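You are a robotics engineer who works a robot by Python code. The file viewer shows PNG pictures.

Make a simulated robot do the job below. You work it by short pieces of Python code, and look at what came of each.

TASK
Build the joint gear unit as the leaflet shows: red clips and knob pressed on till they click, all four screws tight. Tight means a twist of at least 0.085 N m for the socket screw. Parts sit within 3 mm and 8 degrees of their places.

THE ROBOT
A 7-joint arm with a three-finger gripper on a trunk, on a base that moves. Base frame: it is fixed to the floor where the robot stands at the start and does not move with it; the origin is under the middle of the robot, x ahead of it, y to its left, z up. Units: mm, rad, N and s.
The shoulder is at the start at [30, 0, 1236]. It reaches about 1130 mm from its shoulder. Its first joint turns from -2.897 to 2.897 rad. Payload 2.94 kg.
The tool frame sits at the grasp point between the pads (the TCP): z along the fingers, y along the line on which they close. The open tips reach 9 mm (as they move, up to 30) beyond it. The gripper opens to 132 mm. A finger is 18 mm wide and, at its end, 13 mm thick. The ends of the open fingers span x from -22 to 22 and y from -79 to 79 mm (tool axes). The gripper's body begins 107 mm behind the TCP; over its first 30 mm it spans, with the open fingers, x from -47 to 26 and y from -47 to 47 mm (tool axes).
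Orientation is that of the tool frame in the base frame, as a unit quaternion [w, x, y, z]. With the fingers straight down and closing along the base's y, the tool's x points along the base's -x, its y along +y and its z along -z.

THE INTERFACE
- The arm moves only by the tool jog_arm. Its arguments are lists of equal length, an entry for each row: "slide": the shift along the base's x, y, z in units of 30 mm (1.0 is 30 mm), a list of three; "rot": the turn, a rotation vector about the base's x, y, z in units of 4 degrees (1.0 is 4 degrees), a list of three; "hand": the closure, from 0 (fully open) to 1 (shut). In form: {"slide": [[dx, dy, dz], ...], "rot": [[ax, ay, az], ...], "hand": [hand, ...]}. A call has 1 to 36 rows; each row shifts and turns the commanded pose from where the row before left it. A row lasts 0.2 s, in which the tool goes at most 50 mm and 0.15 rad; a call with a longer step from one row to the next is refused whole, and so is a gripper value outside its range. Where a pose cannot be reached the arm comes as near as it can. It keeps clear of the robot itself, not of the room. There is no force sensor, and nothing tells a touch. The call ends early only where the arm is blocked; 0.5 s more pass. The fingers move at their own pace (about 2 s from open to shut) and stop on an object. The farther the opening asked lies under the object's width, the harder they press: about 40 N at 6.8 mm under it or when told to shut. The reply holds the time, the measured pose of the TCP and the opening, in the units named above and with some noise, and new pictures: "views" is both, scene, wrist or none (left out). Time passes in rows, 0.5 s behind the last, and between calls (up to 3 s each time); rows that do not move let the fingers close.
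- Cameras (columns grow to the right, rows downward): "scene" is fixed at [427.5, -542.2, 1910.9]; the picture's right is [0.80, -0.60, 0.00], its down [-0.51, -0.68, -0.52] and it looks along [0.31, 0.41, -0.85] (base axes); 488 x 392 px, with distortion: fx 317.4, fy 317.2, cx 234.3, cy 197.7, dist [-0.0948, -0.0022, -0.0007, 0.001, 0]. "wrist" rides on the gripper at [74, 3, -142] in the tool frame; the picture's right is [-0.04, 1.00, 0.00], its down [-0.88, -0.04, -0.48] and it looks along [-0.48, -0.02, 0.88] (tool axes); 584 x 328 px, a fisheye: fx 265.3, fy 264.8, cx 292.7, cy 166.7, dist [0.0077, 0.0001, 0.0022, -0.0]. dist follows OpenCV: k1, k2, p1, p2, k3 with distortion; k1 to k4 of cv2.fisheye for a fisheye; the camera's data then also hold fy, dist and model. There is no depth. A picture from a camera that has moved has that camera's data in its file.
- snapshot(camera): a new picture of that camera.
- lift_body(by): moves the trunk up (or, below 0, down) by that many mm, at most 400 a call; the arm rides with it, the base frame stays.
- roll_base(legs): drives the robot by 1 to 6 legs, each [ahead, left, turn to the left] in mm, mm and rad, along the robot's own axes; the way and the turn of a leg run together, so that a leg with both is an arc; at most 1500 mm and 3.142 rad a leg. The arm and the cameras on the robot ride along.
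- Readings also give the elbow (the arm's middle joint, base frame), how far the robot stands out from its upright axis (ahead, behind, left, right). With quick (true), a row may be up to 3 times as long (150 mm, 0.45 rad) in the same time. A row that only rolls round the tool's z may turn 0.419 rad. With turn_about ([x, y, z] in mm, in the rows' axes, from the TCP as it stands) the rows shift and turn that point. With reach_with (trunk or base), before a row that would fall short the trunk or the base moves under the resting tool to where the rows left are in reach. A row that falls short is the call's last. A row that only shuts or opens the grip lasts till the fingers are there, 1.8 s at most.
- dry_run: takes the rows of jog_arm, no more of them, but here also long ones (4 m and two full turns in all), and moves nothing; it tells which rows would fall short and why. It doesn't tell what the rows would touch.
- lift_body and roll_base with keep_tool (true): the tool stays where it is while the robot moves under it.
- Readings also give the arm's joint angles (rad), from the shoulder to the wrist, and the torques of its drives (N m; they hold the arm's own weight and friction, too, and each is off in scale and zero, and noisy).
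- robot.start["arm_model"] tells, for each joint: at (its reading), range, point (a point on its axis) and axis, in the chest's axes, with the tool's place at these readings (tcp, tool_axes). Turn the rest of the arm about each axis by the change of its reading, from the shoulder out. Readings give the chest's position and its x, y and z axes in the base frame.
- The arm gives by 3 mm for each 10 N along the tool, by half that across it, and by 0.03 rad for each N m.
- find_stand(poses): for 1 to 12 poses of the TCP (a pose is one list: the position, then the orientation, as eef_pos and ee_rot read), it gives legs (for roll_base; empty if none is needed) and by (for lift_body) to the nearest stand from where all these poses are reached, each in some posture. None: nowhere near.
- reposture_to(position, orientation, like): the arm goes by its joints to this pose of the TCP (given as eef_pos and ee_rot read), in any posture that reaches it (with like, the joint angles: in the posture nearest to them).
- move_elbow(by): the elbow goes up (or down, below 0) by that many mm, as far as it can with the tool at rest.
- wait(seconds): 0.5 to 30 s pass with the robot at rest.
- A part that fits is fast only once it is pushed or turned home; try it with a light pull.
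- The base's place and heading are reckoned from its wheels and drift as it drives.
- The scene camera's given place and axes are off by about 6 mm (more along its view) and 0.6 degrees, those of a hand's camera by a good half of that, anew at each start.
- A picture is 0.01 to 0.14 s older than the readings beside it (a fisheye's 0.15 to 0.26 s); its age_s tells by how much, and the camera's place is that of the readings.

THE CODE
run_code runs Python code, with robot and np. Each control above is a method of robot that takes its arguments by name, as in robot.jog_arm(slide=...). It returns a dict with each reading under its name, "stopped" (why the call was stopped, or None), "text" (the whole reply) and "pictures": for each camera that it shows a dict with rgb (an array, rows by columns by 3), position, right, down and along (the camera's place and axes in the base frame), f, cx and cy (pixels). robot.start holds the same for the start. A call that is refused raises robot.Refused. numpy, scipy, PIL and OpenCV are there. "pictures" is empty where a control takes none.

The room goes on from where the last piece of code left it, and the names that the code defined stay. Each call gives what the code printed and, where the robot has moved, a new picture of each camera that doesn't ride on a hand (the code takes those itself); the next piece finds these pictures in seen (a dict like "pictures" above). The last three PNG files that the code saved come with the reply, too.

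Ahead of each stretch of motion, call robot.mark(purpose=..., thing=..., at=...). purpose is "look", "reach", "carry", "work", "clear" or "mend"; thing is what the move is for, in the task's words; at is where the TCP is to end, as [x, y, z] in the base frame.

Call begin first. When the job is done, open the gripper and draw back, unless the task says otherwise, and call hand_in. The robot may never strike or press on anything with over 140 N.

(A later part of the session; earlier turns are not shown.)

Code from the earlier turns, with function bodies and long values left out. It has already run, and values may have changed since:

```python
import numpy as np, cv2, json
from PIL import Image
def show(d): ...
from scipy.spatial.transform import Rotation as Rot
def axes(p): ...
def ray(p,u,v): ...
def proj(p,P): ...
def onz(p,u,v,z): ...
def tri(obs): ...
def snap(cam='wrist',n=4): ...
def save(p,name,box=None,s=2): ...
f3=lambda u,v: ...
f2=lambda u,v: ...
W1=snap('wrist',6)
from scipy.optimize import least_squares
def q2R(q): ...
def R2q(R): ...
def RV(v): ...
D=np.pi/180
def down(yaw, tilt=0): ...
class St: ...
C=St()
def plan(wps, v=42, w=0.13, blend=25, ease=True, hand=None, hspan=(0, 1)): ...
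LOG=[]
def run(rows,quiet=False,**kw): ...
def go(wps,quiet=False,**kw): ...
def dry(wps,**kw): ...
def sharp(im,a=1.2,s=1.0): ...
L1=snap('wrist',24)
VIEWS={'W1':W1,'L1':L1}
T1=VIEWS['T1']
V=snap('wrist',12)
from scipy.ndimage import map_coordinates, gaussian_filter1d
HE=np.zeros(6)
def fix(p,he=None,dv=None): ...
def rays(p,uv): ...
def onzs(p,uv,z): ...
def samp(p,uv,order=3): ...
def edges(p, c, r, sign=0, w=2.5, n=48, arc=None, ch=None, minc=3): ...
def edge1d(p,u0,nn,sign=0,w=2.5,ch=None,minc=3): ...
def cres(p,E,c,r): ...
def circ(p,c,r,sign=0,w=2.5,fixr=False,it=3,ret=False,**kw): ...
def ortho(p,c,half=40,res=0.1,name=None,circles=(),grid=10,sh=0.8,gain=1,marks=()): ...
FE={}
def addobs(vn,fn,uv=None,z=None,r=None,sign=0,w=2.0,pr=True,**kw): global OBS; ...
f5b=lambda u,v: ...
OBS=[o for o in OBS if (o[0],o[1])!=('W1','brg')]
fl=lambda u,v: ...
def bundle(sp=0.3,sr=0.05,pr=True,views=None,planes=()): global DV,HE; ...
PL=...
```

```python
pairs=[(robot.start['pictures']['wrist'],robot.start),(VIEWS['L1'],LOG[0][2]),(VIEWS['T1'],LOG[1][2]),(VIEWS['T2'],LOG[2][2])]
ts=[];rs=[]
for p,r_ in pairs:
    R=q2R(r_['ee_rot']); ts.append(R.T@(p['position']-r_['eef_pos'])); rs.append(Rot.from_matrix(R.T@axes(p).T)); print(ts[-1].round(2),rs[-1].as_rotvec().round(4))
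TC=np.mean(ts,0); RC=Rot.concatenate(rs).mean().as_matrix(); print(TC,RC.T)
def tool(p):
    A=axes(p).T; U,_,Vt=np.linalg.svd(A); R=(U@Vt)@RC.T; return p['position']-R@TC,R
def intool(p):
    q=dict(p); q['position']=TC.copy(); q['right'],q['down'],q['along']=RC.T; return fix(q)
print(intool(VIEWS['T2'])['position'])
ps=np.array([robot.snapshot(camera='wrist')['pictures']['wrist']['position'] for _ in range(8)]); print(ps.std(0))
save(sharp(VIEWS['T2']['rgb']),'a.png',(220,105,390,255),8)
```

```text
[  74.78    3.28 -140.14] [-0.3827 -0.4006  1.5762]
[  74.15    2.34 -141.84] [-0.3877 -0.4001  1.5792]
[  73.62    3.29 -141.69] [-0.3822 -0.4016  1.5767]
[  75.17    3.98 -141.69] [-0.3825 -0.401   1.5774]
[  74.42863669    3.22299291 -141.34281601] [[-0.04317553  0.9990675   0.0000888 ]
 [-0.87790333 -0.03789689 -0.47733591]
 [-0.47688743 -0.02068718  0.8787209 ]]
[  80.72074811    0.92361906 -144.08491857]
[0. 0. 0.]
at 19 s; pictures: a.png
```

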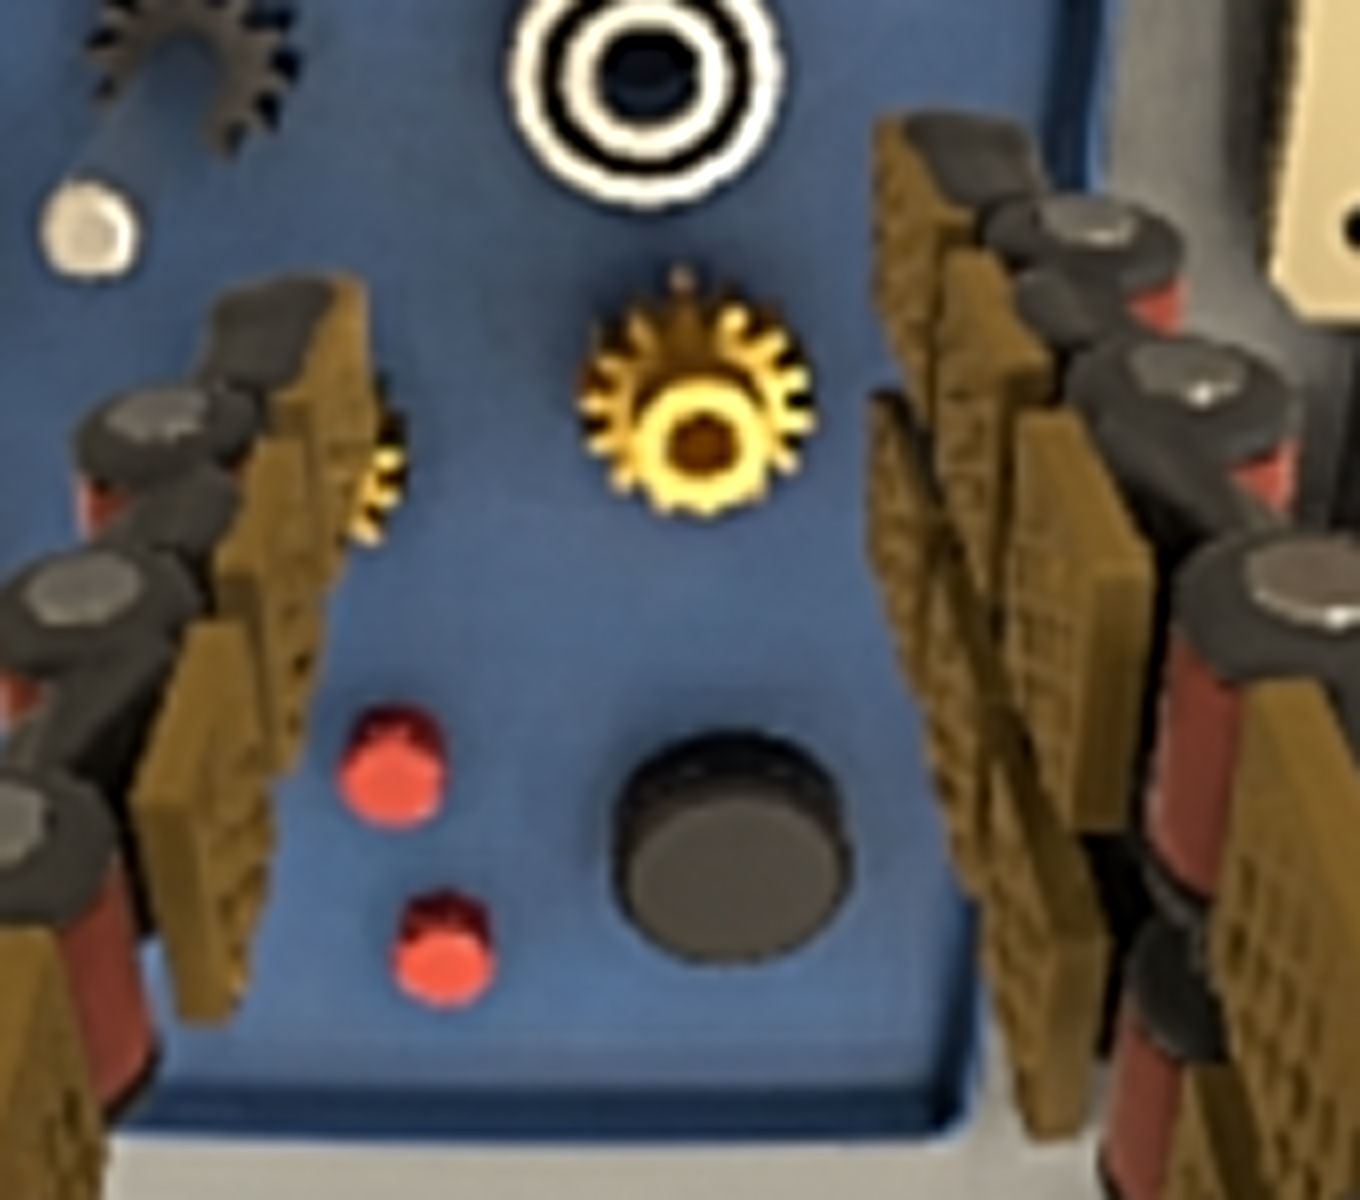

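```python
TC=np.array([74.3,3.2,-141.6])
for vn,l in zip(['L1','T1','T2'],LOG):
    P,R=tool(VIEWS[vn]); print(vn,(P-l[0]).round(2),(Rot.from_matrix(R@l[1].T).as_rotvec()/D).round(2))
g8=lambda u,v:(220+(u+.5)/8-.5,105+(v+.5)/8-.5)
pt=intool(VIEWS['T2'])
def onax(p,uv,k,val):
    d=rays(p,np.array(uv))[0]; return p['position']+d*(val-p['position'][k])/d[k]
for n,uv,x,y in [('s near',(362,278),9,-22.2),('s far',(378,425),-9,-22.2),('p1',(875,122),22,22.2),('p2',(872,255),4,22.2),('p3',(868,398),-4,22.2),('p4',(868,550),-22,22.2)]:
    print(n,onax(pt,g8(*uv),0,x).round(1),onax(pt,g8(*uv),1,y).round(1))
g5=lambda u,v:(280+(u+.5)/5-.5,60+(v+.5)/5-.5)
for n,uv,x,y in [('p1',g5(603,350),22,66.1),('p2',g5(586,468),4,66.1),('p3',g5(582,527),-4,66.1),('p4',g5(560,634),-22,66.1),('s near',f3(594,467),9,-66.1),('s far',f3(607,530),-9,-66.1)]:
    print(n,onax(pt,uv,0,x).round(1),onax(pt,uv,1,y).round(1))
save(sharp(VIEWS['T1']['rgb']),'a.png',(150,120,450,260),5)
```

```text
L1 [-2.09  0.56  3.06] [-0.1   0.13  0.01]
T1 [-0.99  1.11  3.16] [-0.19 -0.09 -0.22]
T2 [-2.23 -0.54  2.65] [-0.06 -0.27 -0.01]
s near [  9.  -22.6  29.5] [ 10.4 -22.2  26.2]
s far [ -9.  -23.4  36.1] [ -4.7 -22.2  27.5]
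p1 [22.  22.8 29.1] [23.5 22.2 24.7]
p2 [ 4.  24.3 42.7] [11.  22.2 25.7]
p3 [-4.  22.3 28. ] [-3.4 22.2 26.8]
p4 [-22.   23.1  31.5] [-17.8  22.2  24.2]
p1 [22.  67.1  8.2] [22.9 66.1  5.9]
p2 [ 4.  67.8 10.3] [ 6.  66.1  6.4]
p3 [-4.  67.6  8.3] [-2.1 66.1  4.7]
p4 [-22.   67.3   9.1] [-20.1  66.1   6.2]
s near [  9.  -66.1   7.8] [  9.  -66.1   7.7]
s far [ -9.  -67.8  10.8] [ -6.8 -66.1   7. ]
at 19 s; pictures: a.png
```

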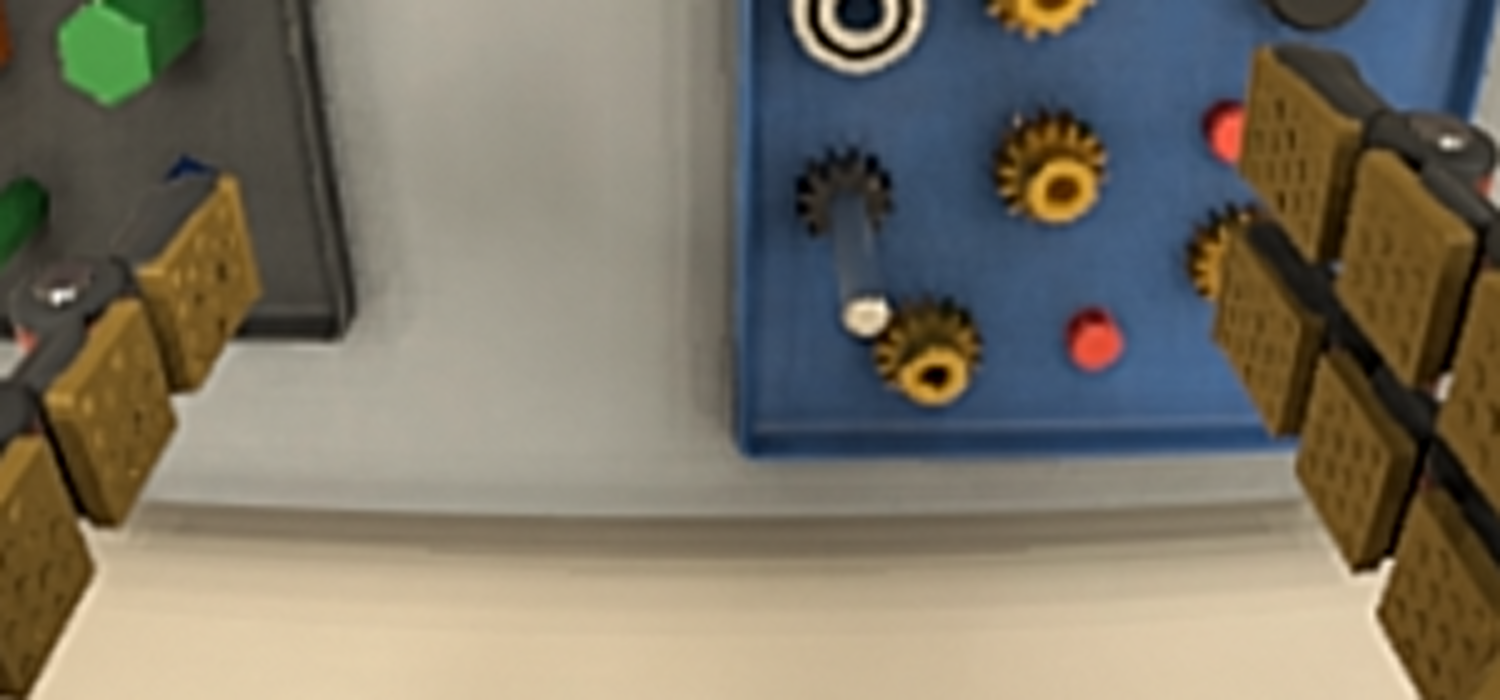

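```python
T2=VIEWS['T2']
addobs('T2','knob',f3(934,640),880,15,sign=0); addobs('T1','knob',f3(1241,338),880,15,sign=0)
addobs('T2','pl1',f3(923,482),888,4.3,sign=1,w=1.5); addobs('T1','pl1',f3(1080,355),888,4.3,sign=1,w=1.5)
addobs('T2','pl4',f3(591,429),888,4.3,sign=1,w=1.5); addobs('T1','pl4',f3(1010,585),888,4.3,sign=1,w=1.5)
addobs('T2','clA',f3(628,537),876,7,sign=-1,ch=[1,0,0],w=1.5); addobs('T1','clA',f3(1107,567),876,7,sign=-1,ch=[1,0,0],w=1.5)
bundle(planes=PL,pr=False)
for f in ['brg','knob','pl1','pl4','clA','sunTop']: print(f,FE[f].round(2))
a=ortho(fix(T2),[735,235,866],half=110,res=.25); b=ortho(fix(T1),[735,235,866],half=110,res=.25)
Image.fromarray(np.hstack([a,b])).save('a.png')
for n,a_,b_ in [('tray rim',(1362,262),(1020,738)),('leaf',None,None)][:1]:
    print(tri([(fix(T1),*f3(*a_)),(fix(T2),*f3(*b_))]))
print(tri([(fix(T1),*f3(157,344)),(fix(W1),*f2(407,421)),(fix(L1),*fl(441,939))]))
print(tri([(fix(T1),*f3(253,615)),(fix(W1),*f2(438,531))]))
```

```text
T2 knob [681.8 181.8 880. ] 16.26 0.59 46
T1 knob [683.2 181.1 880. ] 17.47 0.61 46
T2 pl1 [758.2 185.9 888. ] 4.56 0.16 48
T1 pl1 [758.  184.9 888. ] 4.63 0.09 48
T2 pl4 [782.7 295.4 888. ] 4.33 0.24 48
T1 pl4 [783.3 294.6 888. ] 3.95 0.19 48
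T2 clA [733.1 296.3 876. ] 7.38 0.15 48
T1 clA [733.9 295.3 876. ] 7.44 0.16 48
HE [-3.51 -3.65 -5.54 -0.07 -0.01 -0.06] sd [0.55 1.05 1.88 0.08 0.1  0.12] rms px 0.07
brg [803.39 191.47 880.09  16.19]
knob [681.54 181.93 879.83  16.26]
pl1 [756.67 186.07 885.71   4.56]
pl4 [782.41 295.88 887.35   4.33]
clA [732.68 296.74 875.29   7.38]
sunTop [806.53 247.33 931.92   4.64]
(array([624.01638561, 144.39553701, 876.48133998]), [0.07259626103420028, 0.07301011945815634])
(array([1248.69377214,  138.41370597,  866.71397099]), [1.151088107552749, 1.1760919639636662, 1.460819055662543])
(array([1260.83489726,  330.12329498,  862.19385817]), [0.3594676485046575, 0.2665410363378034])
at 19 s; pictures: a.png
```

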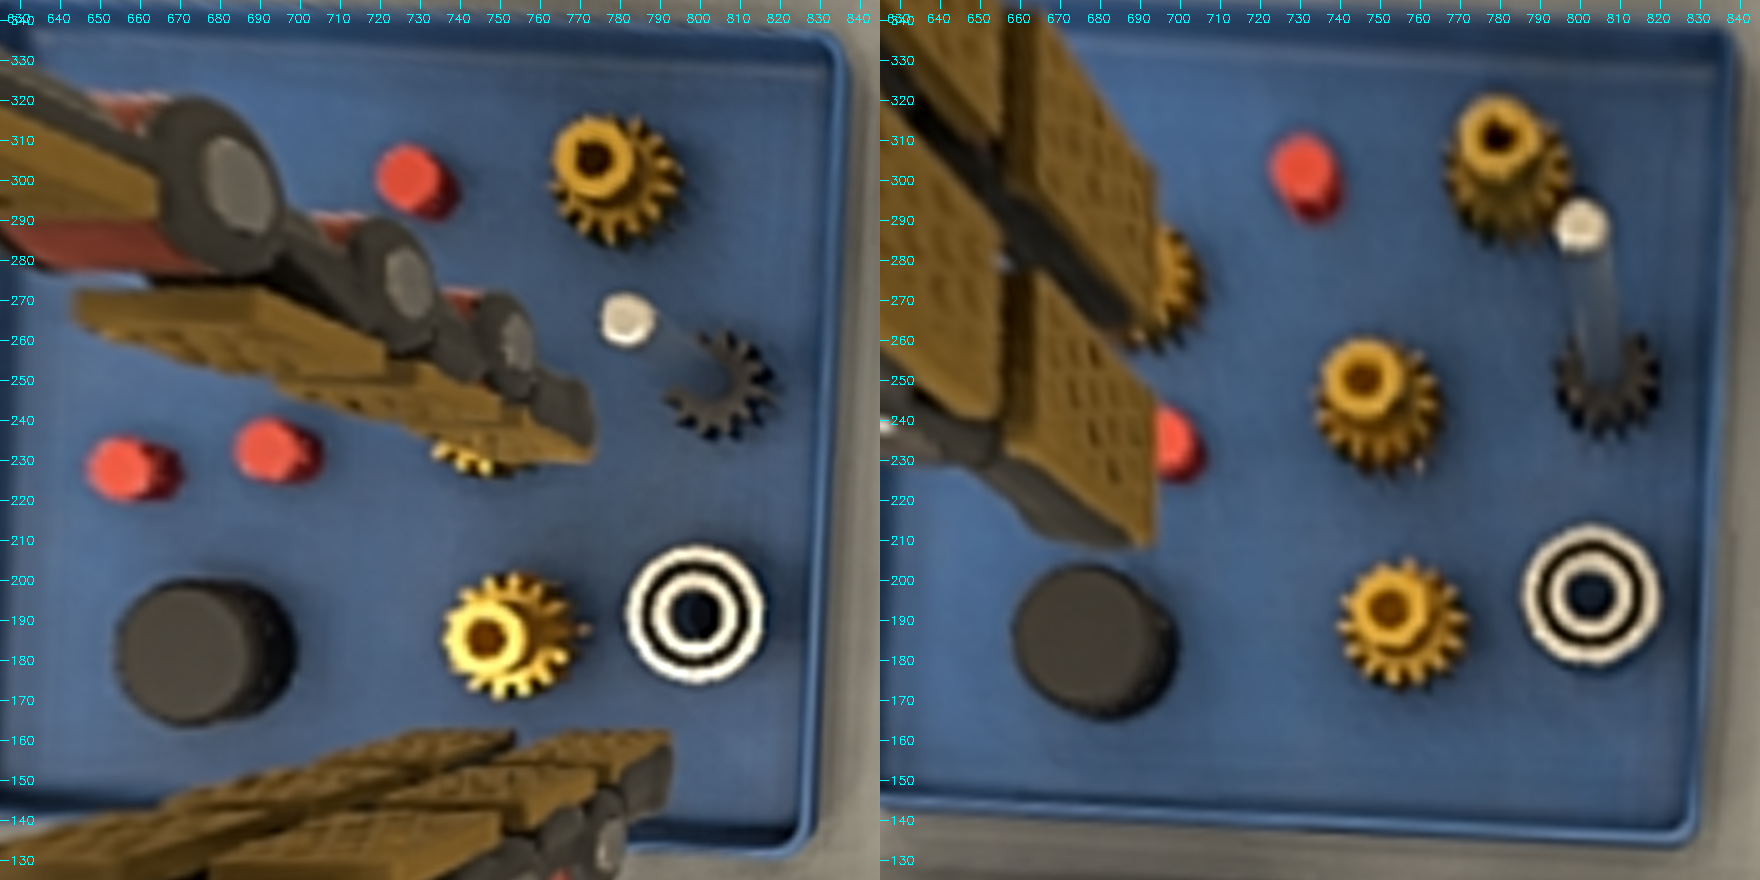

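```python
OBS=[o for o in OBS if o[1] not in('knob','pl4','clA')]
bundle(planes=PL,pr=False); print(FE['brg'].round(2))
pt=intool(VIEWS['T2'])
for n,uv in [('tip outer',g8(215,300)),('neck',g8(195,370)),('j1 outer',g8(75,440)),('j1 c',g8(155,412)),('j2 outer',f3(655,545)),('j2 c',f3(690,537)),('j3 outer',f3(610,640)),('j3 c',f3(653,625)),('pad1 end',g8(300,402)),('pad2 start',g8(303,442)),('pad2 end',g8(243,570))]:
    print(n,onax(pt,uv,0,9).round(1))
def now(n=1,name=None,pr=False):
    p=snap('wrist',n); P,R=tool(p); C.P=P; C.Ra=R; C.e=P-C.p; C.eR=R@C.R.T
    if name: VIEWS[name]=p
    if pr: print('tool',P.round(2),'off',C.e.round(2),(Rot.from_matrix(C.eR).as_rotvec()/D).round(2))
    return p
def goa(wps,**kw):
    # waypoints as true tool poses: the last measured offset is taken out
    return go([(np.array(p,float)-C.e,None if R is None else C.eR.T@R) for p,R in wps],**kw)
def hw(w): return float(np.clip(1-w/131.5,0,1))
def grip(w,n=1,quiet=False): return run(dict(slide=[[0,0,0]]*n,rot=[[0,0,0]]*n,hand=[hw(w)]*n),quiet=quiet)
now(pr=True)
b=FE['brg']
goa([([b[0],b[1],940],down(90)),([b[0],b[1],902],down(90))],v=25)
V=now(8,'G1',pr=True); save(V,'a.png',(190,60,400,260),5)
```

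```text
HE [-2.6  -4.11 -5.37 -0.08 -0.16 -0.13] sd [0.63 1.05 1.85 0.08 0.1  0.12] rms px 0.053
[803.35 191.25 879.05  16.19]
tip outer [  9.  -35.4  26. ]
neck [  9.  -34.7  11.3]
j1 outer [  9.  -42.3  -0.6]
j1 c [  9.  -36.7   3.7]
j2 outer [  9.  -42.8 -26.3]
j2 c [  9.  -36.8 -23.9]
j3 outer [  9.  -43.3 -53.8]
j3 c [  9.  -37.2 -50.1]
pad1 end [  9.  -25.1   4.5]
pad2 start [  9.  -24.   -2.5]
pad2 end [  9.  -25.8 -21.5]
tool [797.77 195.46 977.65] off [-2.23 -0.54  2.65] [-0.06 -0.27 -0.01]
t 20.6 pos [804.0, 191.7, 901.5] err [-1.6 -0.1  2.1] rot err [-0.06 -0.04 -0.12] grip 44.4  {"joints allow a turn about the tool's z of": [4.538, -1.222]}
tool [804.65 191.11 901.53] off [-0.93 -0.69  2.18] [ 0.01 -0.25 -0.03]
at 21 s; pictures: scene, a.png
```

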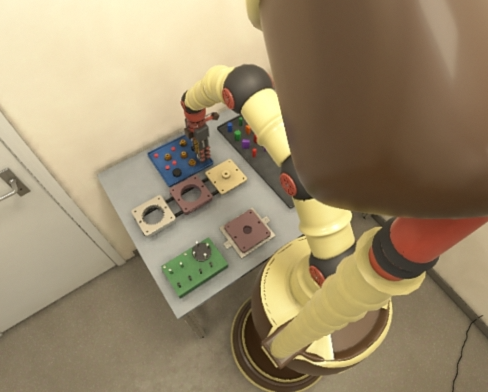

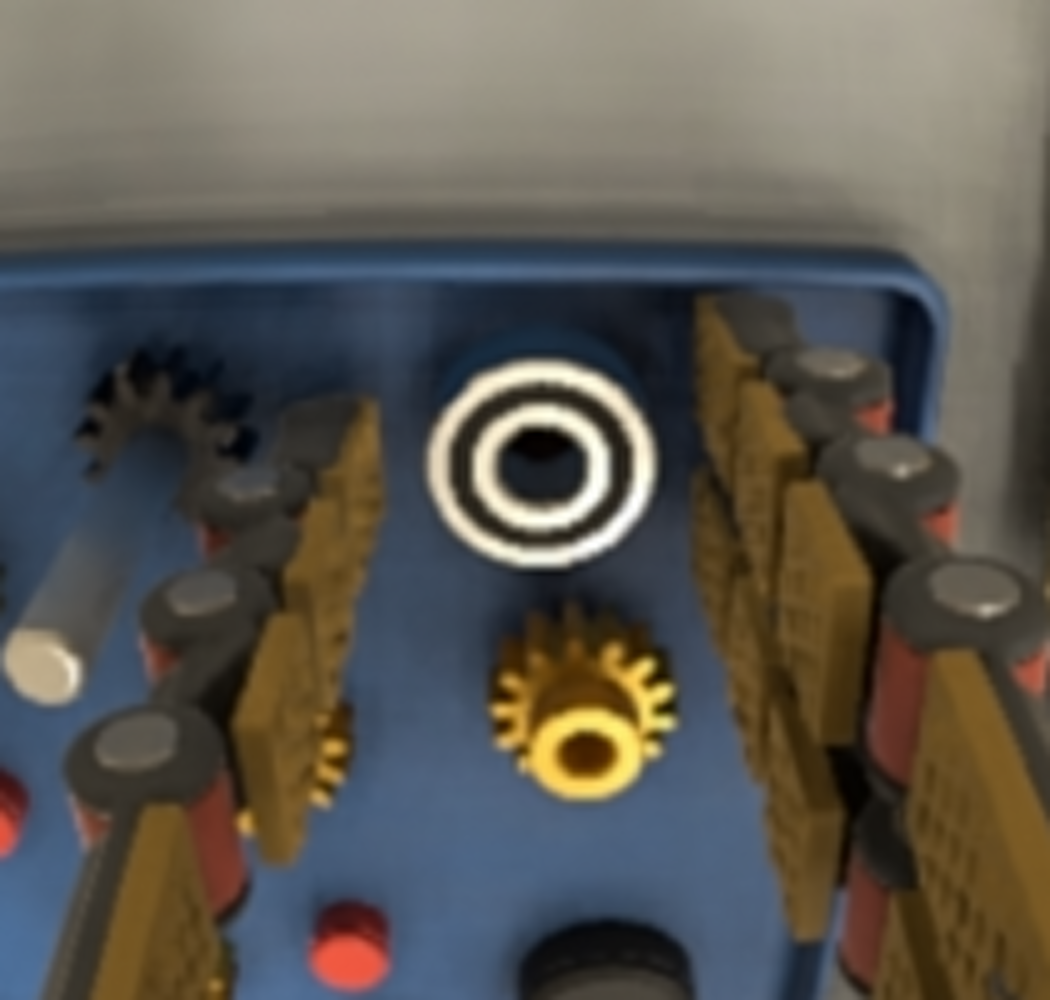

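```python
def addall(vn,fs,**kw):
    for f in fs:
        sg=-1 if f in('brg','sunTop') else 1
        try: addobs(vn,f,sign=sg,**kw)
        except Exception as e: print(vn,f,'fail')
addall('G1',['brg','sunTop','pl1'])
save(V,'b.png',None,2)
robot.mark(purpose='reach',thing='bearing',at=[804,191,902])
grip(22)
V=now(8,'G2',pr=True); save(V,'a.png',(190,60,400,260),5)
```

```text
G1 brg [805.1 190.7 879.1] 15.8 0.17 48
G1 sunTop [807.9 246.3 930.7] 4.6 0.44 45
G1 pl1 [758.7 185.3 884.8] 4.68 0.12 48
t 21.5 pos [804.0, 192.4, 901.3] err [-1.6  0.6  1.9] rot err [-0.06 -0.04 -0.12] grip 30.6  {"joints allow a turn about the tool's z of": [4.538, -1.222]}
tool [804.54 190.7  900.98] off [-1.03 -1.09  1.63] [-0.03 -0.29 -0.03]
at 22 s; pictures: scene, b.png, a.png
```

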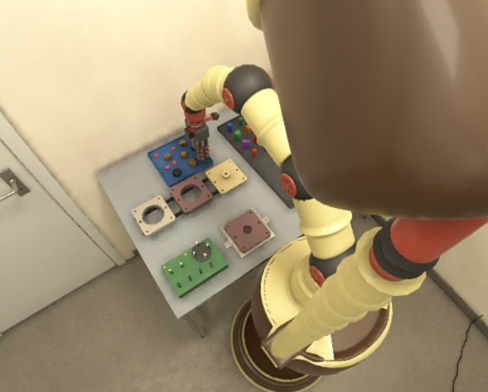

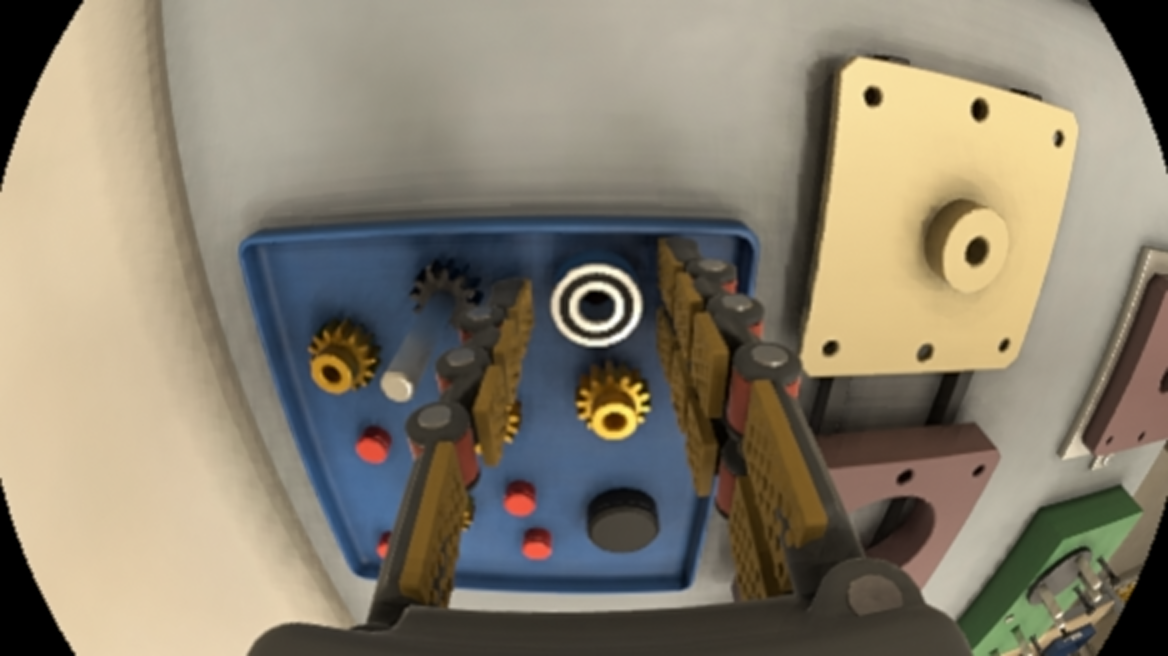

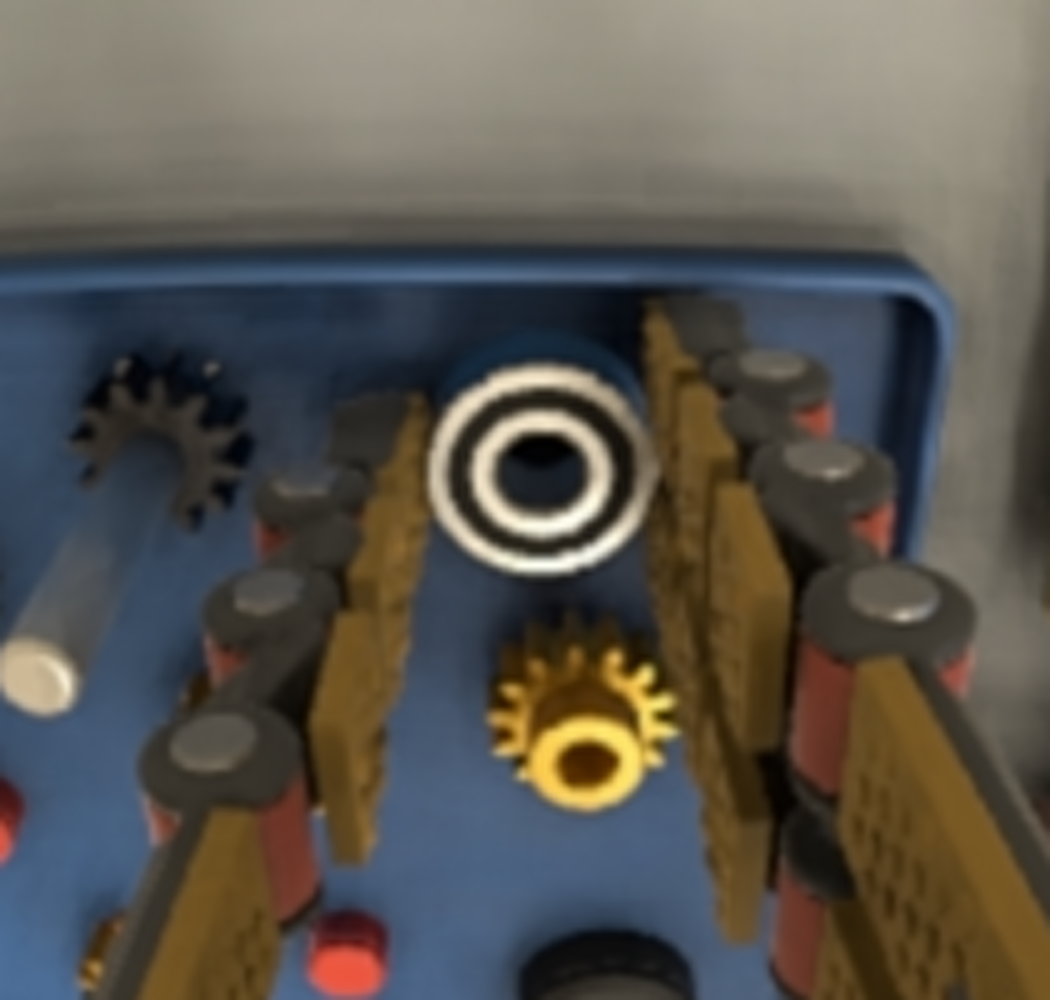

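```python
addall('G2',['brg','sunTop','pl1','cvA','cvD1','cvC'])
V=now(8,'G3',pr=True)
addall('G3',['brg','sunTop','pl1','cvA','cvD1','cvC'])
addall('G1',['cvA','cvD1','cvC'])
for f in ['brg','sunTop','pl1','cvA','cvD1','cvC']: print(f,FE[f].round(1))
for i in range(3):
    s=robot.snapshot(camera='wrist'); print(s['pictures']['wrist']['position'],s['pictures']['wrist']['along'],s['pictures']['wrist']['age_s'])
```

```text
G2 brg [804.3 190.3 879.1] 15.95 0.27 48
G2 sunTop [806.9 246.8 930.7] 4.72 0.49 48
G2 pl1 [757.1 184.9 884.8] 4.79 0.16 48
G2 cvA [880.3  93.  876.4] 3.53 0.15 48
G2 cvD1 [881.4  43.5 876.4] 4.46 0.09 48
G2 cvC [781.6  96.7 876.4] 3.53 0.2 48
tool [804.54 190.7  900.98] off [-1.03 -1.09  1.63] [-0.03 -0.29 -0.03]
G3 brg [804.3 190.3 879.1] 15.94 0.27 48
G3 sunTop [806.9 246.9 930.7] 4.72 0.47 48
G3 pl1 [757.1 184.9 884.8] 4.79 0.16 48
G3 cvA [880.3  93.  876.4] 3.53 0.15 48
G3 cvD1 [881.4  43.5 876.4] 4.45 0.09 48
G3 cvC [781.6  96.6 876.4] 3.54 0.2 48
G1 cvA [880.2  94.6 876.4] 3.56 0.19 48
G1 cvD1 [881.4  45.9 876.4] 4.4 0.13 48
G1 cvC [782.8  98.4 876.4] 3.49 0.1 48
brg [803.3 191.2 879.1  16.2]
sunTop [806.3 247.3 930.7   4.6]
pl1 [756.6 185.8 884.8   4.6]
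cvA [879.   94.4 876.4   3.5]
cvD1 [880.   45.1 876.4   4.3]
cvC [780.6  98.1 876.4   3.4]
[ 878.8  187.4 1042.6] [-0.4766  0.0213 -0.8789] 0.202
[ 878.8  187.4 1042.6] [-0.4766  0.0213 -0.8789] 0.202
[ 878.8  187.4 1042.6] [-0.4766  0.0213 -0.8789] 0.202
at 22 s; pictures: none, as the robot has not moved
```

```python
OBS=[o for o in OBS if o[0]!='G2' and not(o[0]=='G3' and o[1] in('brg','sunTop')) and (o[0],o[1])!=('G1','sunTop')]
bc=(FE['bD1'][:3]+FE['bD2'][:3])/2; print(bc)
wp=[([804,191,975],down(90)),([bc[0],bc[1],975],down(90))]
dry([(np.array(p)-C.e,R) for p,R in wp],blend=50)
robot.mark(purpose='carry',thing='bearing',at=[bc[0],bc[1],912])
goa(wp,blend=50)
V=now(8,'B1',pr=True); save(V,'a.png',None,3); print(C.last['text'])
```

```text
[ 748.76115885 -191.1048688   882.41343743]
13 every row is in reach
t 24.5 pos [746.8, -191.3, 975.5] err [-3.  -1.3  2.1] rot err [ 0.08 -0.06 -0.14] grip 30.6  {"joints allow a turn about the tool's z of": [4.538, -1.396]}
tool [ 746.7  -191.44  975.6 ] off [-3.09 -1.42  2.23] [-0.04 -0.29 -0.1 ]
clock: 24.5
eef_pos: [746.8, -191.3, 975.5]
ee_rot: [-0.001, 1.0, -0.001, -0.002]
grip_width: 30.6
joint angles: [-0.019, -0.122, 0.714, 2.204, 0.009, 0.34, -1.574]
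joint torques: [0.03, -12.77, -14.23, -7.33, 0.12, 0.18, -0.04]
elbow: [747.3, -372.6, 1617.8]
joints allow a turn about the tool's z of: [4.538, -1.396]
trunk travel left (down, up): [-300.0, 240.0]
robot x, y, heading: [747.8, -534.7, 1.552]
stands out: [394.0, 277.0, 276.0, 270.0]
chest position: [748.3, -531.8, 1236.0]
chest axes: [[0.015, 0.9999, -0.0024], [-0.9999, 0.015, -0.001], [-0.0009, 0.0025, 1.0]]
at 25 s; pictures: scene, a.png
```

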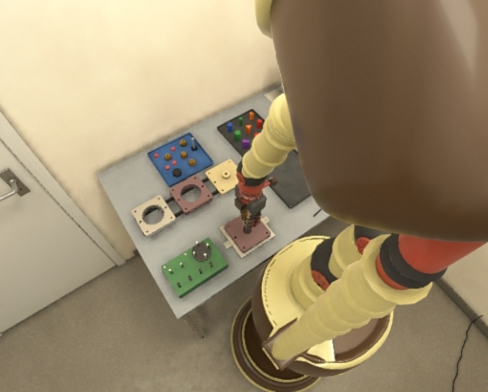

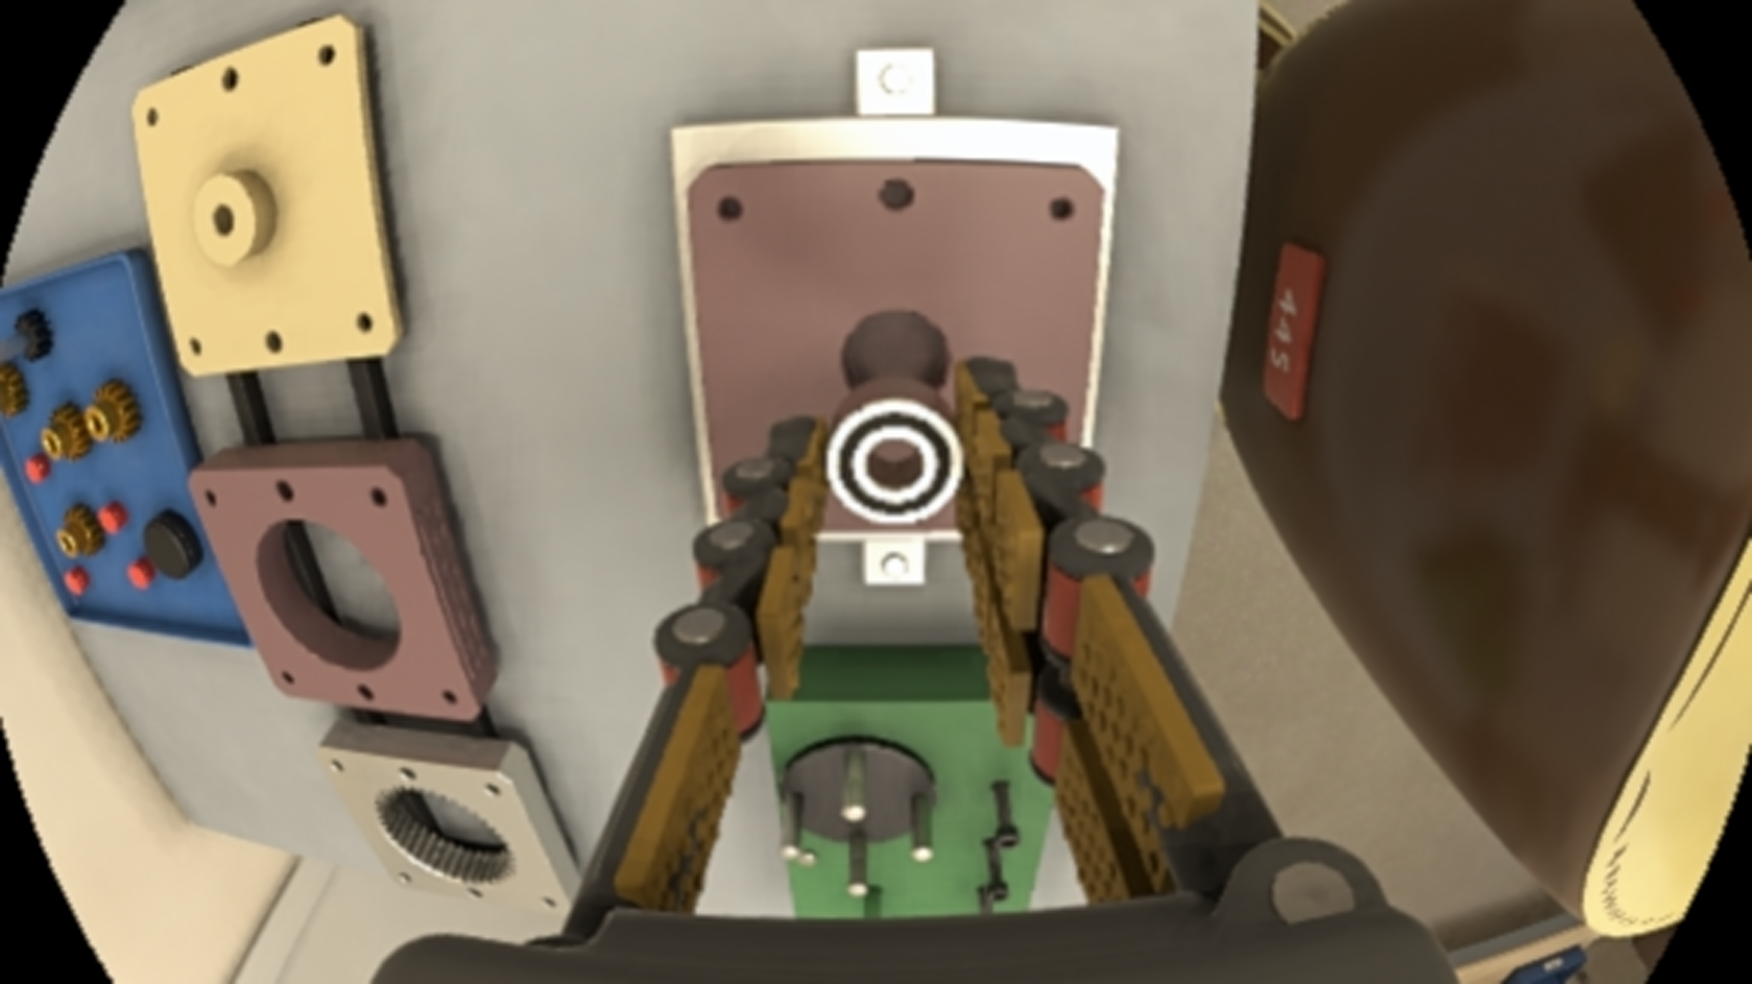

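```python
addobs('B1','bB',f3(1062,208)); 
for f,uv in [('bA',(730,208)),('bD1',(896,194)),('bB',(1062,208)),('cvA',(152,117)),('cvD1',(230,79)),('cvB',(326,55)),('cvC',(196,346)),('cvD2',(274,341)),('cvE',(364,322)),('cvHub',(224,220)),('spA',(210,497)),('spD1',(285,491)),('spB',(378,497)),('spC',(288,677)),('spD2',(366,692)),('spE',(449,696)),('rgA',(336,765)),('rgD1',(408,773)),('rgD2',(476,893))]:
    addobs('B1',f,f3(*uv),sign=1,w=1.3)
addobs('G3','cvHub',f2(976,251),sign=1); addobs('G1','cvHub',f2(976,251),sign=1)
for vn in('G1','G3'): addall(vn,['cvB','cvD2','cvE','spD1','spB'],w=2)
bundle(sp=.5,sr=.15,planes=PL)
def cam(vn): return fix(VIEWS[vn],dv=DV.get(vn))
save(sharp(VIEWS['B1']['rgb']),'a.png',(220,40,380,200),7)
```

```text
B1 bB [ 795.6 -243.9  885. ] 3.34 0.17 48
B1 bA [ 799.  -145.8  882.4] 3.61 0.17 48
B1 bD1 [ 800.1 -195.4  882.4] 4.84 0.29 48
B1 bB [ 795.6 -243.9  885. ] 3.34 0.17 48
B1 cvA [878.   90.9 876.4] 3.37 0.11 48
B1 cvD1 [879.2  42.1 876.4] 4.22 0.11 48
B1 cvB [874.5  -6.6 876.4] 3.46 0.11 48
B1 cvC [780.1  94.7 876.4] 3.26 0.16 48
B1 cvD2 [775.1  46.1 876.4] 4.28 0.08 48
B1 cvE [776.5  -3.2 877. ] 3.32 0.08 48
B1 cvHub [827.3  44.3 890. ] 5.63 0.09 48
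B1 spA [718.3  96.5 895. ] 3.08 0.15 48
B1 spD1 [719.2  48.  894.6] 4.25 0.13 48
B1 spB [714.3  -0.6 894.6] 3.42 0.15 48
B1 spC [620.8 100.4 895. ] 3.28 0.12 48
B1 spD2 [615.4  52.  894.6] 3.98 0.14 48
B1 spE [616.2   3.3 894.6] 3.05 0.1 48
B1 rgA [557.2 104.8 891.3] 3.24 0.18 48
B1 rgD1 [558.1  55.7 891.3] 3.9 0.18 48
B1 rgD2 [453.3  60.2 891.3] 4.32 0.16 48
G3 cvHub [828.9  45.1 890. ] 5.83 0.24 48
G1 cvHub [829.7  47.6 890. ] 5.76 0.28 48
G1 cvB [876.5  -2.4 876.4] 3.32 0.36 46
G1 cvD2 [778.1  50.  876.4] 4.39 0.14 48
G1 cvE [778.5   3.8 877. ] 9.27 0.0 2
G1 spD1 [722.8  52.4 894.6] 4.18 0.2 48
numpy/_core/fromnumeric.py:3860: RuntimeWarning: Mean of empty slice.
  return _methods._mean(a, axis=axis, dtype=dtype,
numpy/_core/_methods.py:144: RuntimeWarning: invalid value encountered in scalar divide
  ret = ret.dtype.type(ret / rcount)
G1 spB [-13275.3  -8656.1    894.6] 16453.54 nan 0
G3 cvB [876.6  -5.9 876.4] 3.3 0.41 45
G3 cvD2 [776.8  47.6 876.4] 4.54 0.05 48
G3 cvE [778.3  -1.3 877. ] 3.19 0.17 48
G3 spD1 [720.5  49.5 894.6] 4.41 0.19 48
G3 spB [715.6   0.6 894.6] 3.32 0.17 48
code15:17: RuntimeWarning: Mean of empty slice.
  p=fix(VIEWS[vn]); z=FE[fn][2]; X=onzs(p,E,z); c0=X[:,:2].mean(0)
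numpy/_core/_methods.py:136: RuntimeWarning: invalid value encountered in divide
  ret = um.true_divide(
Traceback (most recent call last):
  File "code23", line 7, in <module>
    bundle(sp=.5,sr=.15,planes=PL)
    ~~~~~~^^^^^^^^^^^^^^^^^^^^^^^^
  File "code15", line 18, in bundle
    s=least_squares(lambda x:cres(p,E,[x[0],x[1],z],x[2]),[c0[0],c0[1],FE[fn][3]],loss='soft_l1',f_scale=.2)
ValueError: Initial guess is outside of provided bounds
at 25 s; pictures: none, as the robot has not moved
```

```python
import warnings; warnings.filterwarnings('ignore')
OB={}; SG={f:(-1 if f in('brg','sunTop') else 1) for f in FE}
def det(p,c,r,sign,w=2.0,maxe=.3,**kw):
    try: c2,r2,E,e=circ(p,c,r,sign,w,ret=True,**kw)
    except Exception: return None
    n=kw.get('n',48) if 'arc' not in kw else 8
    if len(E)<.6*n or not e<maxe or abs(r2-r)>max(1.0,.12*r): return None
    return proj(p,c2)[0],c2,r2,e
for vn,fn,E in OBS:
    if len(E)<25: continue
    p=fix(VIEWS[vn]); z=FE[fn][2]; c0=onzs(p,E,z)[:,:2].mean(0)
    s=least_squares(lambda x:cres(p,E,[x[0],x[1],z],x[2]),[c0[0],c0[1],FE[fn][3]],loss='soft_l1',f_scale=.2)
    if np.sqrt(np.mean(s.fun**2))<.3 or fn=='peg3': OB[vn,fn]=proj(p,[s.x[0],s.x[1],z])[0]
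def cam(vn): return fix(VIEWS[vn],dv=DV.get(vn))
def bundle(sp=0.5,sr=0.15,pr=(),planes=None):
    global HE
    planes=PL if planes is None else planes
    cnt={}
    for v,f in OB: cnt[f]=cnt.get(f,0)+1
    ks=[k for k in OB if cnt[k[1]]>1]; vs=sorted({k[0] for k in ks}); fs=sorted({k[1] for k in ks})
    vi=np.array([vs.index(k[0]) for k in ks]); fi=np.array([fs.index(k[1]) for k in ks]); U=np.array([OB[k] for k in ks]); nv=len(vs); o=6+6*nv
    pg=[[fs.index(f) for f in g if f in fs] for g in planes]; pg=[g for g in pg if len(g)>1]
    def vres(i,he,d,F):
        m=vi==i; return ((proj(fix(VIEWS[vs[i]],np.r_[he[:3],he[3:]*D],np.r_[d[:3],d[3:]*D]),F[fi[m]])-U[m])/.1).ravel()
    x=np.r_[HE[:3],HE[3:]/D,np.array([np.r_[DV[v][:3],DV[v][3:]/D] if v in DV else np.zeros(6) for v in vs]).ravel(),np.array([FE[f][:3] for f in fs]).ravel()]
    for it in range(8):
        H=np.zeros((len(x),len(x))); g=np.zeros(len(x)); he=x[:6]; dv=x[6:o].reshape(-1,6); F=x[o:].reshape(-1,3); e=np.zeros((len(ks),2))
        for i in range(nv):
            r0=vres(i,he,dv[i],F); m=np.where(vi==i)[0]; e[m]=r0.reshape(-1,2)*.1; J=np.zeros((len(r0),len(x)))
            for k in range(6):
                d=np.zeros(6); d[k]=1e-3
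                J[:,k]=(vres(i,he+d,dv[i],F)-r0)/1e-3; J[:,6+6*i+k]=(vres(i,he,dv[i]+d,F)-r0)/1e-3
            for k in range(3):
                d=np.zeros(3); d[k]=1e-3; dd=(vres(i,he,dv[i],F+d)-r0)/1e-3
                J[np.arange(len(r0)),o+3*np.repeat(fi[m],2)+k]=dd
            wt=np.repeat(1/np.sqrt(1+(r0.reshape(-1,2)**2).sum(1)/4) if it<3 else 1/(1+(r0.reshape(-1,2)**2).sum(1)/6),2) if it else np.ones(len(r0))
            H+=J.T@(J*wt[:,None]); g+=J.T@(r0*wt)
        pw=np.r_[[1/16]*3,[4]*3,np.tile([1/sp**2]*3+[1/sr**2]*3,nv)]; H[np.arange(o),np.arange(o)]+=pw; g[:o]+=pw*x[:o]
        for G in pg:
            ix=o+3*np.array(G)+2; M=(np.eye(len(G))-1/len(G))/.1**2; H[np.ix_(ix,ix)]+=M; g[ix]+=M@x[ix]
        H[np.arange(o,len(x)),np.arange(o,len(x))]+=1e-4
        x=x-np.linalg.solve(H,g)
    sd=np.sqrt(np.diag(np.linalg.inv(H))); HE=np.r_[x[:3],x[3:6]*D]; dv=x[6:o].reshape(-1,6); F=x[o:].reshape(-1,3)
    for i,v in enumerate(vs): DV[v]=np.r_[dv[i,:3],dv[i,3:]*D]
    for i,f in enumerate(fs): FE[f][:3]=F[i]
    en=np.linalg.norm(e,axis=1)
    print('HE',x[:6].round(2),'sd',sd[:6].round(2),'med px',np.median(en).round(3),'dv rms',dv.std(0).round(2),'bad',[(ks[i],round(en[i],2)) for i in np.where(en>.45)[0]])
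    for f in (fs if pr=='all' else pr):
        if f in fs: i=fs.index(f); print(f,FE[f].round(2),'n',(fi==i).sum(),'max',en[fi==i].max().round(2))
ACT={'cvA','cvB','cvC','cvD1','cvD2','cvE','cvHub','spA','spB','spC','spD1','spD2','spE','rgA','rgD1','rgD2','bA','bB','bC','bD1','bD2','bE'}
def locate(vn,fs=None,pr=True):
    fs=[f for f in (ACT if fs is None else fs) if f in FE]; x=np.zeros(6); got={}
    for w,tol in ((3,3.5),(1.5,1.2)):
        p=fix(VIEWS[vn],dv=np.r_[x[:3],x[3:]*D]); got={}
        for f in fs:
            u=proj(p,FE[f][:3])[0]
            if not(4<u[0]<580 and 4<u[1]<305): continue
            d=det(p,FE[f][:3],FE[f][3],SG.get(f,1),w)
            if d is not None and np.linalg.norm(d[0]-u)<tol: got[f]=d[0]
        if not got: break
        Pw=np.array([FE[f][:3] for f in got]); U=np.array(list(got.values()))
        res=lambda x:np.r_[((proj(fix(VIEWS[vn],dv=np.r_[x[:3],x[3:]*D]),Pw)-U)/.1).ravel(),x[:3]/.5,x[3:]/.15]
        x=least_squares(res,x,loss='soft_l1',f_scale=2).x
    DV[vn]=np.r_[x[:3],x[3:]*D]
    for k in [k for k in OB if k[0]==vn and k[1] in fs]: del OB[k]
    if got:
        e=np.linalg.norm(res(x)[:2*len(got)].reshape(-1,2),axis=1)*.1
        for f,ei in zip(got,e):
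            if ei<.6: OB[vn,f]=got[f]
        if pr: print(vn,'located by',len(got),'med',np.median(e).round(2),'max',e.max().round(2),'dv',x.round(2))
    elif pr: print(vn,'no landmarks')
def newf(vn,fn,uv,z=None,r=None,sign=None,w=1.5,**kw):
    p=cam(vn); z=FE[fn][2] if z is None else z; r=FE[fn][3] if r is None else r; sign=SG.get(fn,1) if sign is None else sign
    d=det(p,onz(p,*uv,z) if uv is not None else FE[fn][:3],r,sign,w,**kw)
    if d is None: print(vn,fn,'not found'); return
    OB[vn,fn]=d[0]; SG[fn]=sign
    if fn not in FE: FE[fn]=np.r_[d[1],d[2]]
    print(vn,fn,d[1].round(2),round(d[2],2),round(d[3],2))
def toolv(vn):
    P,R=tool(VIEWS[vn]); d=DV.get(vn,np.zeros(6)); c=fix(VIEWS[vn])['position']; Q=RV(d[3:])
    return c+d[:3]+Q@(P-c),Q@R
def look(vn,n=8,fs=None):
    V=now(n,vn); locate(vn,fs); P,R=toolv(vn); C.P=P; C.Ra=R; C.e=P-C.p; C.eR=R@C.R.T
    print('tool',P.round(2),'off',C.e.round(2),(Rot.from_matrix(C.eR).as_rotvec()/D).round(2),'tilt',(R[:2,2]/D).round(2),'yaw',round(np.arctan2(R[0,0],-R[1,0])/D,2))
    return cam(vn)
DV={}
bundle(pr='all')
for v in DV: print(v,DV[v][:3].round(2),(DV[v][3:]/D).round(2))
save(sharp(VIEWS['B1']['rgb']),'a.png',(220,40,380,200),7)
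```

```text
HE [-3.35 -4.54 -6.41 -0.11 -0.24 -0.03] sd [0.46 1.08 1.81 0.08 0.08 0.09] med px 0.052 dv rms [0.24 0.17 0.5  0.13 0.09 0.11] bad []
bA [ 800.62 -144.03  883.23    2.52] n 3 max 0.1
bB [ 796.82 -242.42  883.28    2.79] n 2 max 0.17
bC [ 702.3  -140.13  883.28    2.71] n 2 max 0.06
bD1 [ 801.78 -193.51  883.25    3.87] n 3 max 0.1
bD2 [ 697.36 -189.21  883.27    3.74] n 2 max 0.04
bE [ 698.52 -238.36  883.24    2.65] n 2 max 0.07
brg [804.71 191.27 879.47  16.19] n 3 max 0.16
cvA [880.24  94.22 876.94   3.51] n 6 max 0.09
cvB [876.49  -4.14 876.94   3.53] n 3 max 0.13
cvC [781.85  98.04 876.93   3.42] n 5 max 0.07
cvD1 [881.27  44.9  876.94   4.31] n 6 max 0.11
cvD2 [776.83  49.03 876.91   4.35] n 5 max 0.14
cvE [778.01  -0.23 876.95   3.46] n 3 max 0.04
cvHub [829.15  46.87 890.81   5.73] n 4 max 0.1
peg3 [1103.75  177.77  907.99    9.97] n 2 max 0.02
pink [1543.67   78.91  886.71    9.61] n 2 max 0.03
pl1 [757.83 185.97 885.29   4.56] n 4 max 0.14
rgA [559.08 106.76 892.88   3.56] n 3 max 0.34
rgD1 [560.03  57.6  892.87   4.58] n 3 max 0.08
rgD2 [456.01  61.67 892.89   4.24] n 3 max 0.23
spA [719.41 100.56 895.     3.61] n 2 max 0.03
spB [715.66   2.04 894.99   3.25] n 4 max 0.13
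spC [621.26 104.3  895.04   3.46] n 2 max 0.07
spD1 [720.6   51.11 895.     4.24] n 5 max 0.18
spD2 [616.22  55.28 894.99   4.28] n 3 max 0.18
spE [617.42   5.87 895.03   3.04] n 3 max 0.05
sunTop [807.59 247.61 930.85   4.64] n 2 max 0.05
white [1626.35   73.08  890.88   14.57] n 2 max 0.01
B1 [ 0.42  0.14 -0.12] [ 0.21 -0.1   0.06]
G1 [-0.13  0.22  0.9 ] [-0.22  0.13 -0.  ]
G3 [-0.34  0.07 -0.93] [-0.03  0.07 -0.04]
L1 [ 0.18 -0.15  0.05] [-0.04  0.   -0.24]
T1 [-0.06  0.03 -0.04] [0.07 0.   0.1 ]
T2 [ 0.13 -0.32  0.25] [-0.16 -0.14 -0.05]
W1 [-0.2   0.01 -0.1 ] [ 0.01 -0.09  0.13]
at 25 s; pictures: a.png
```

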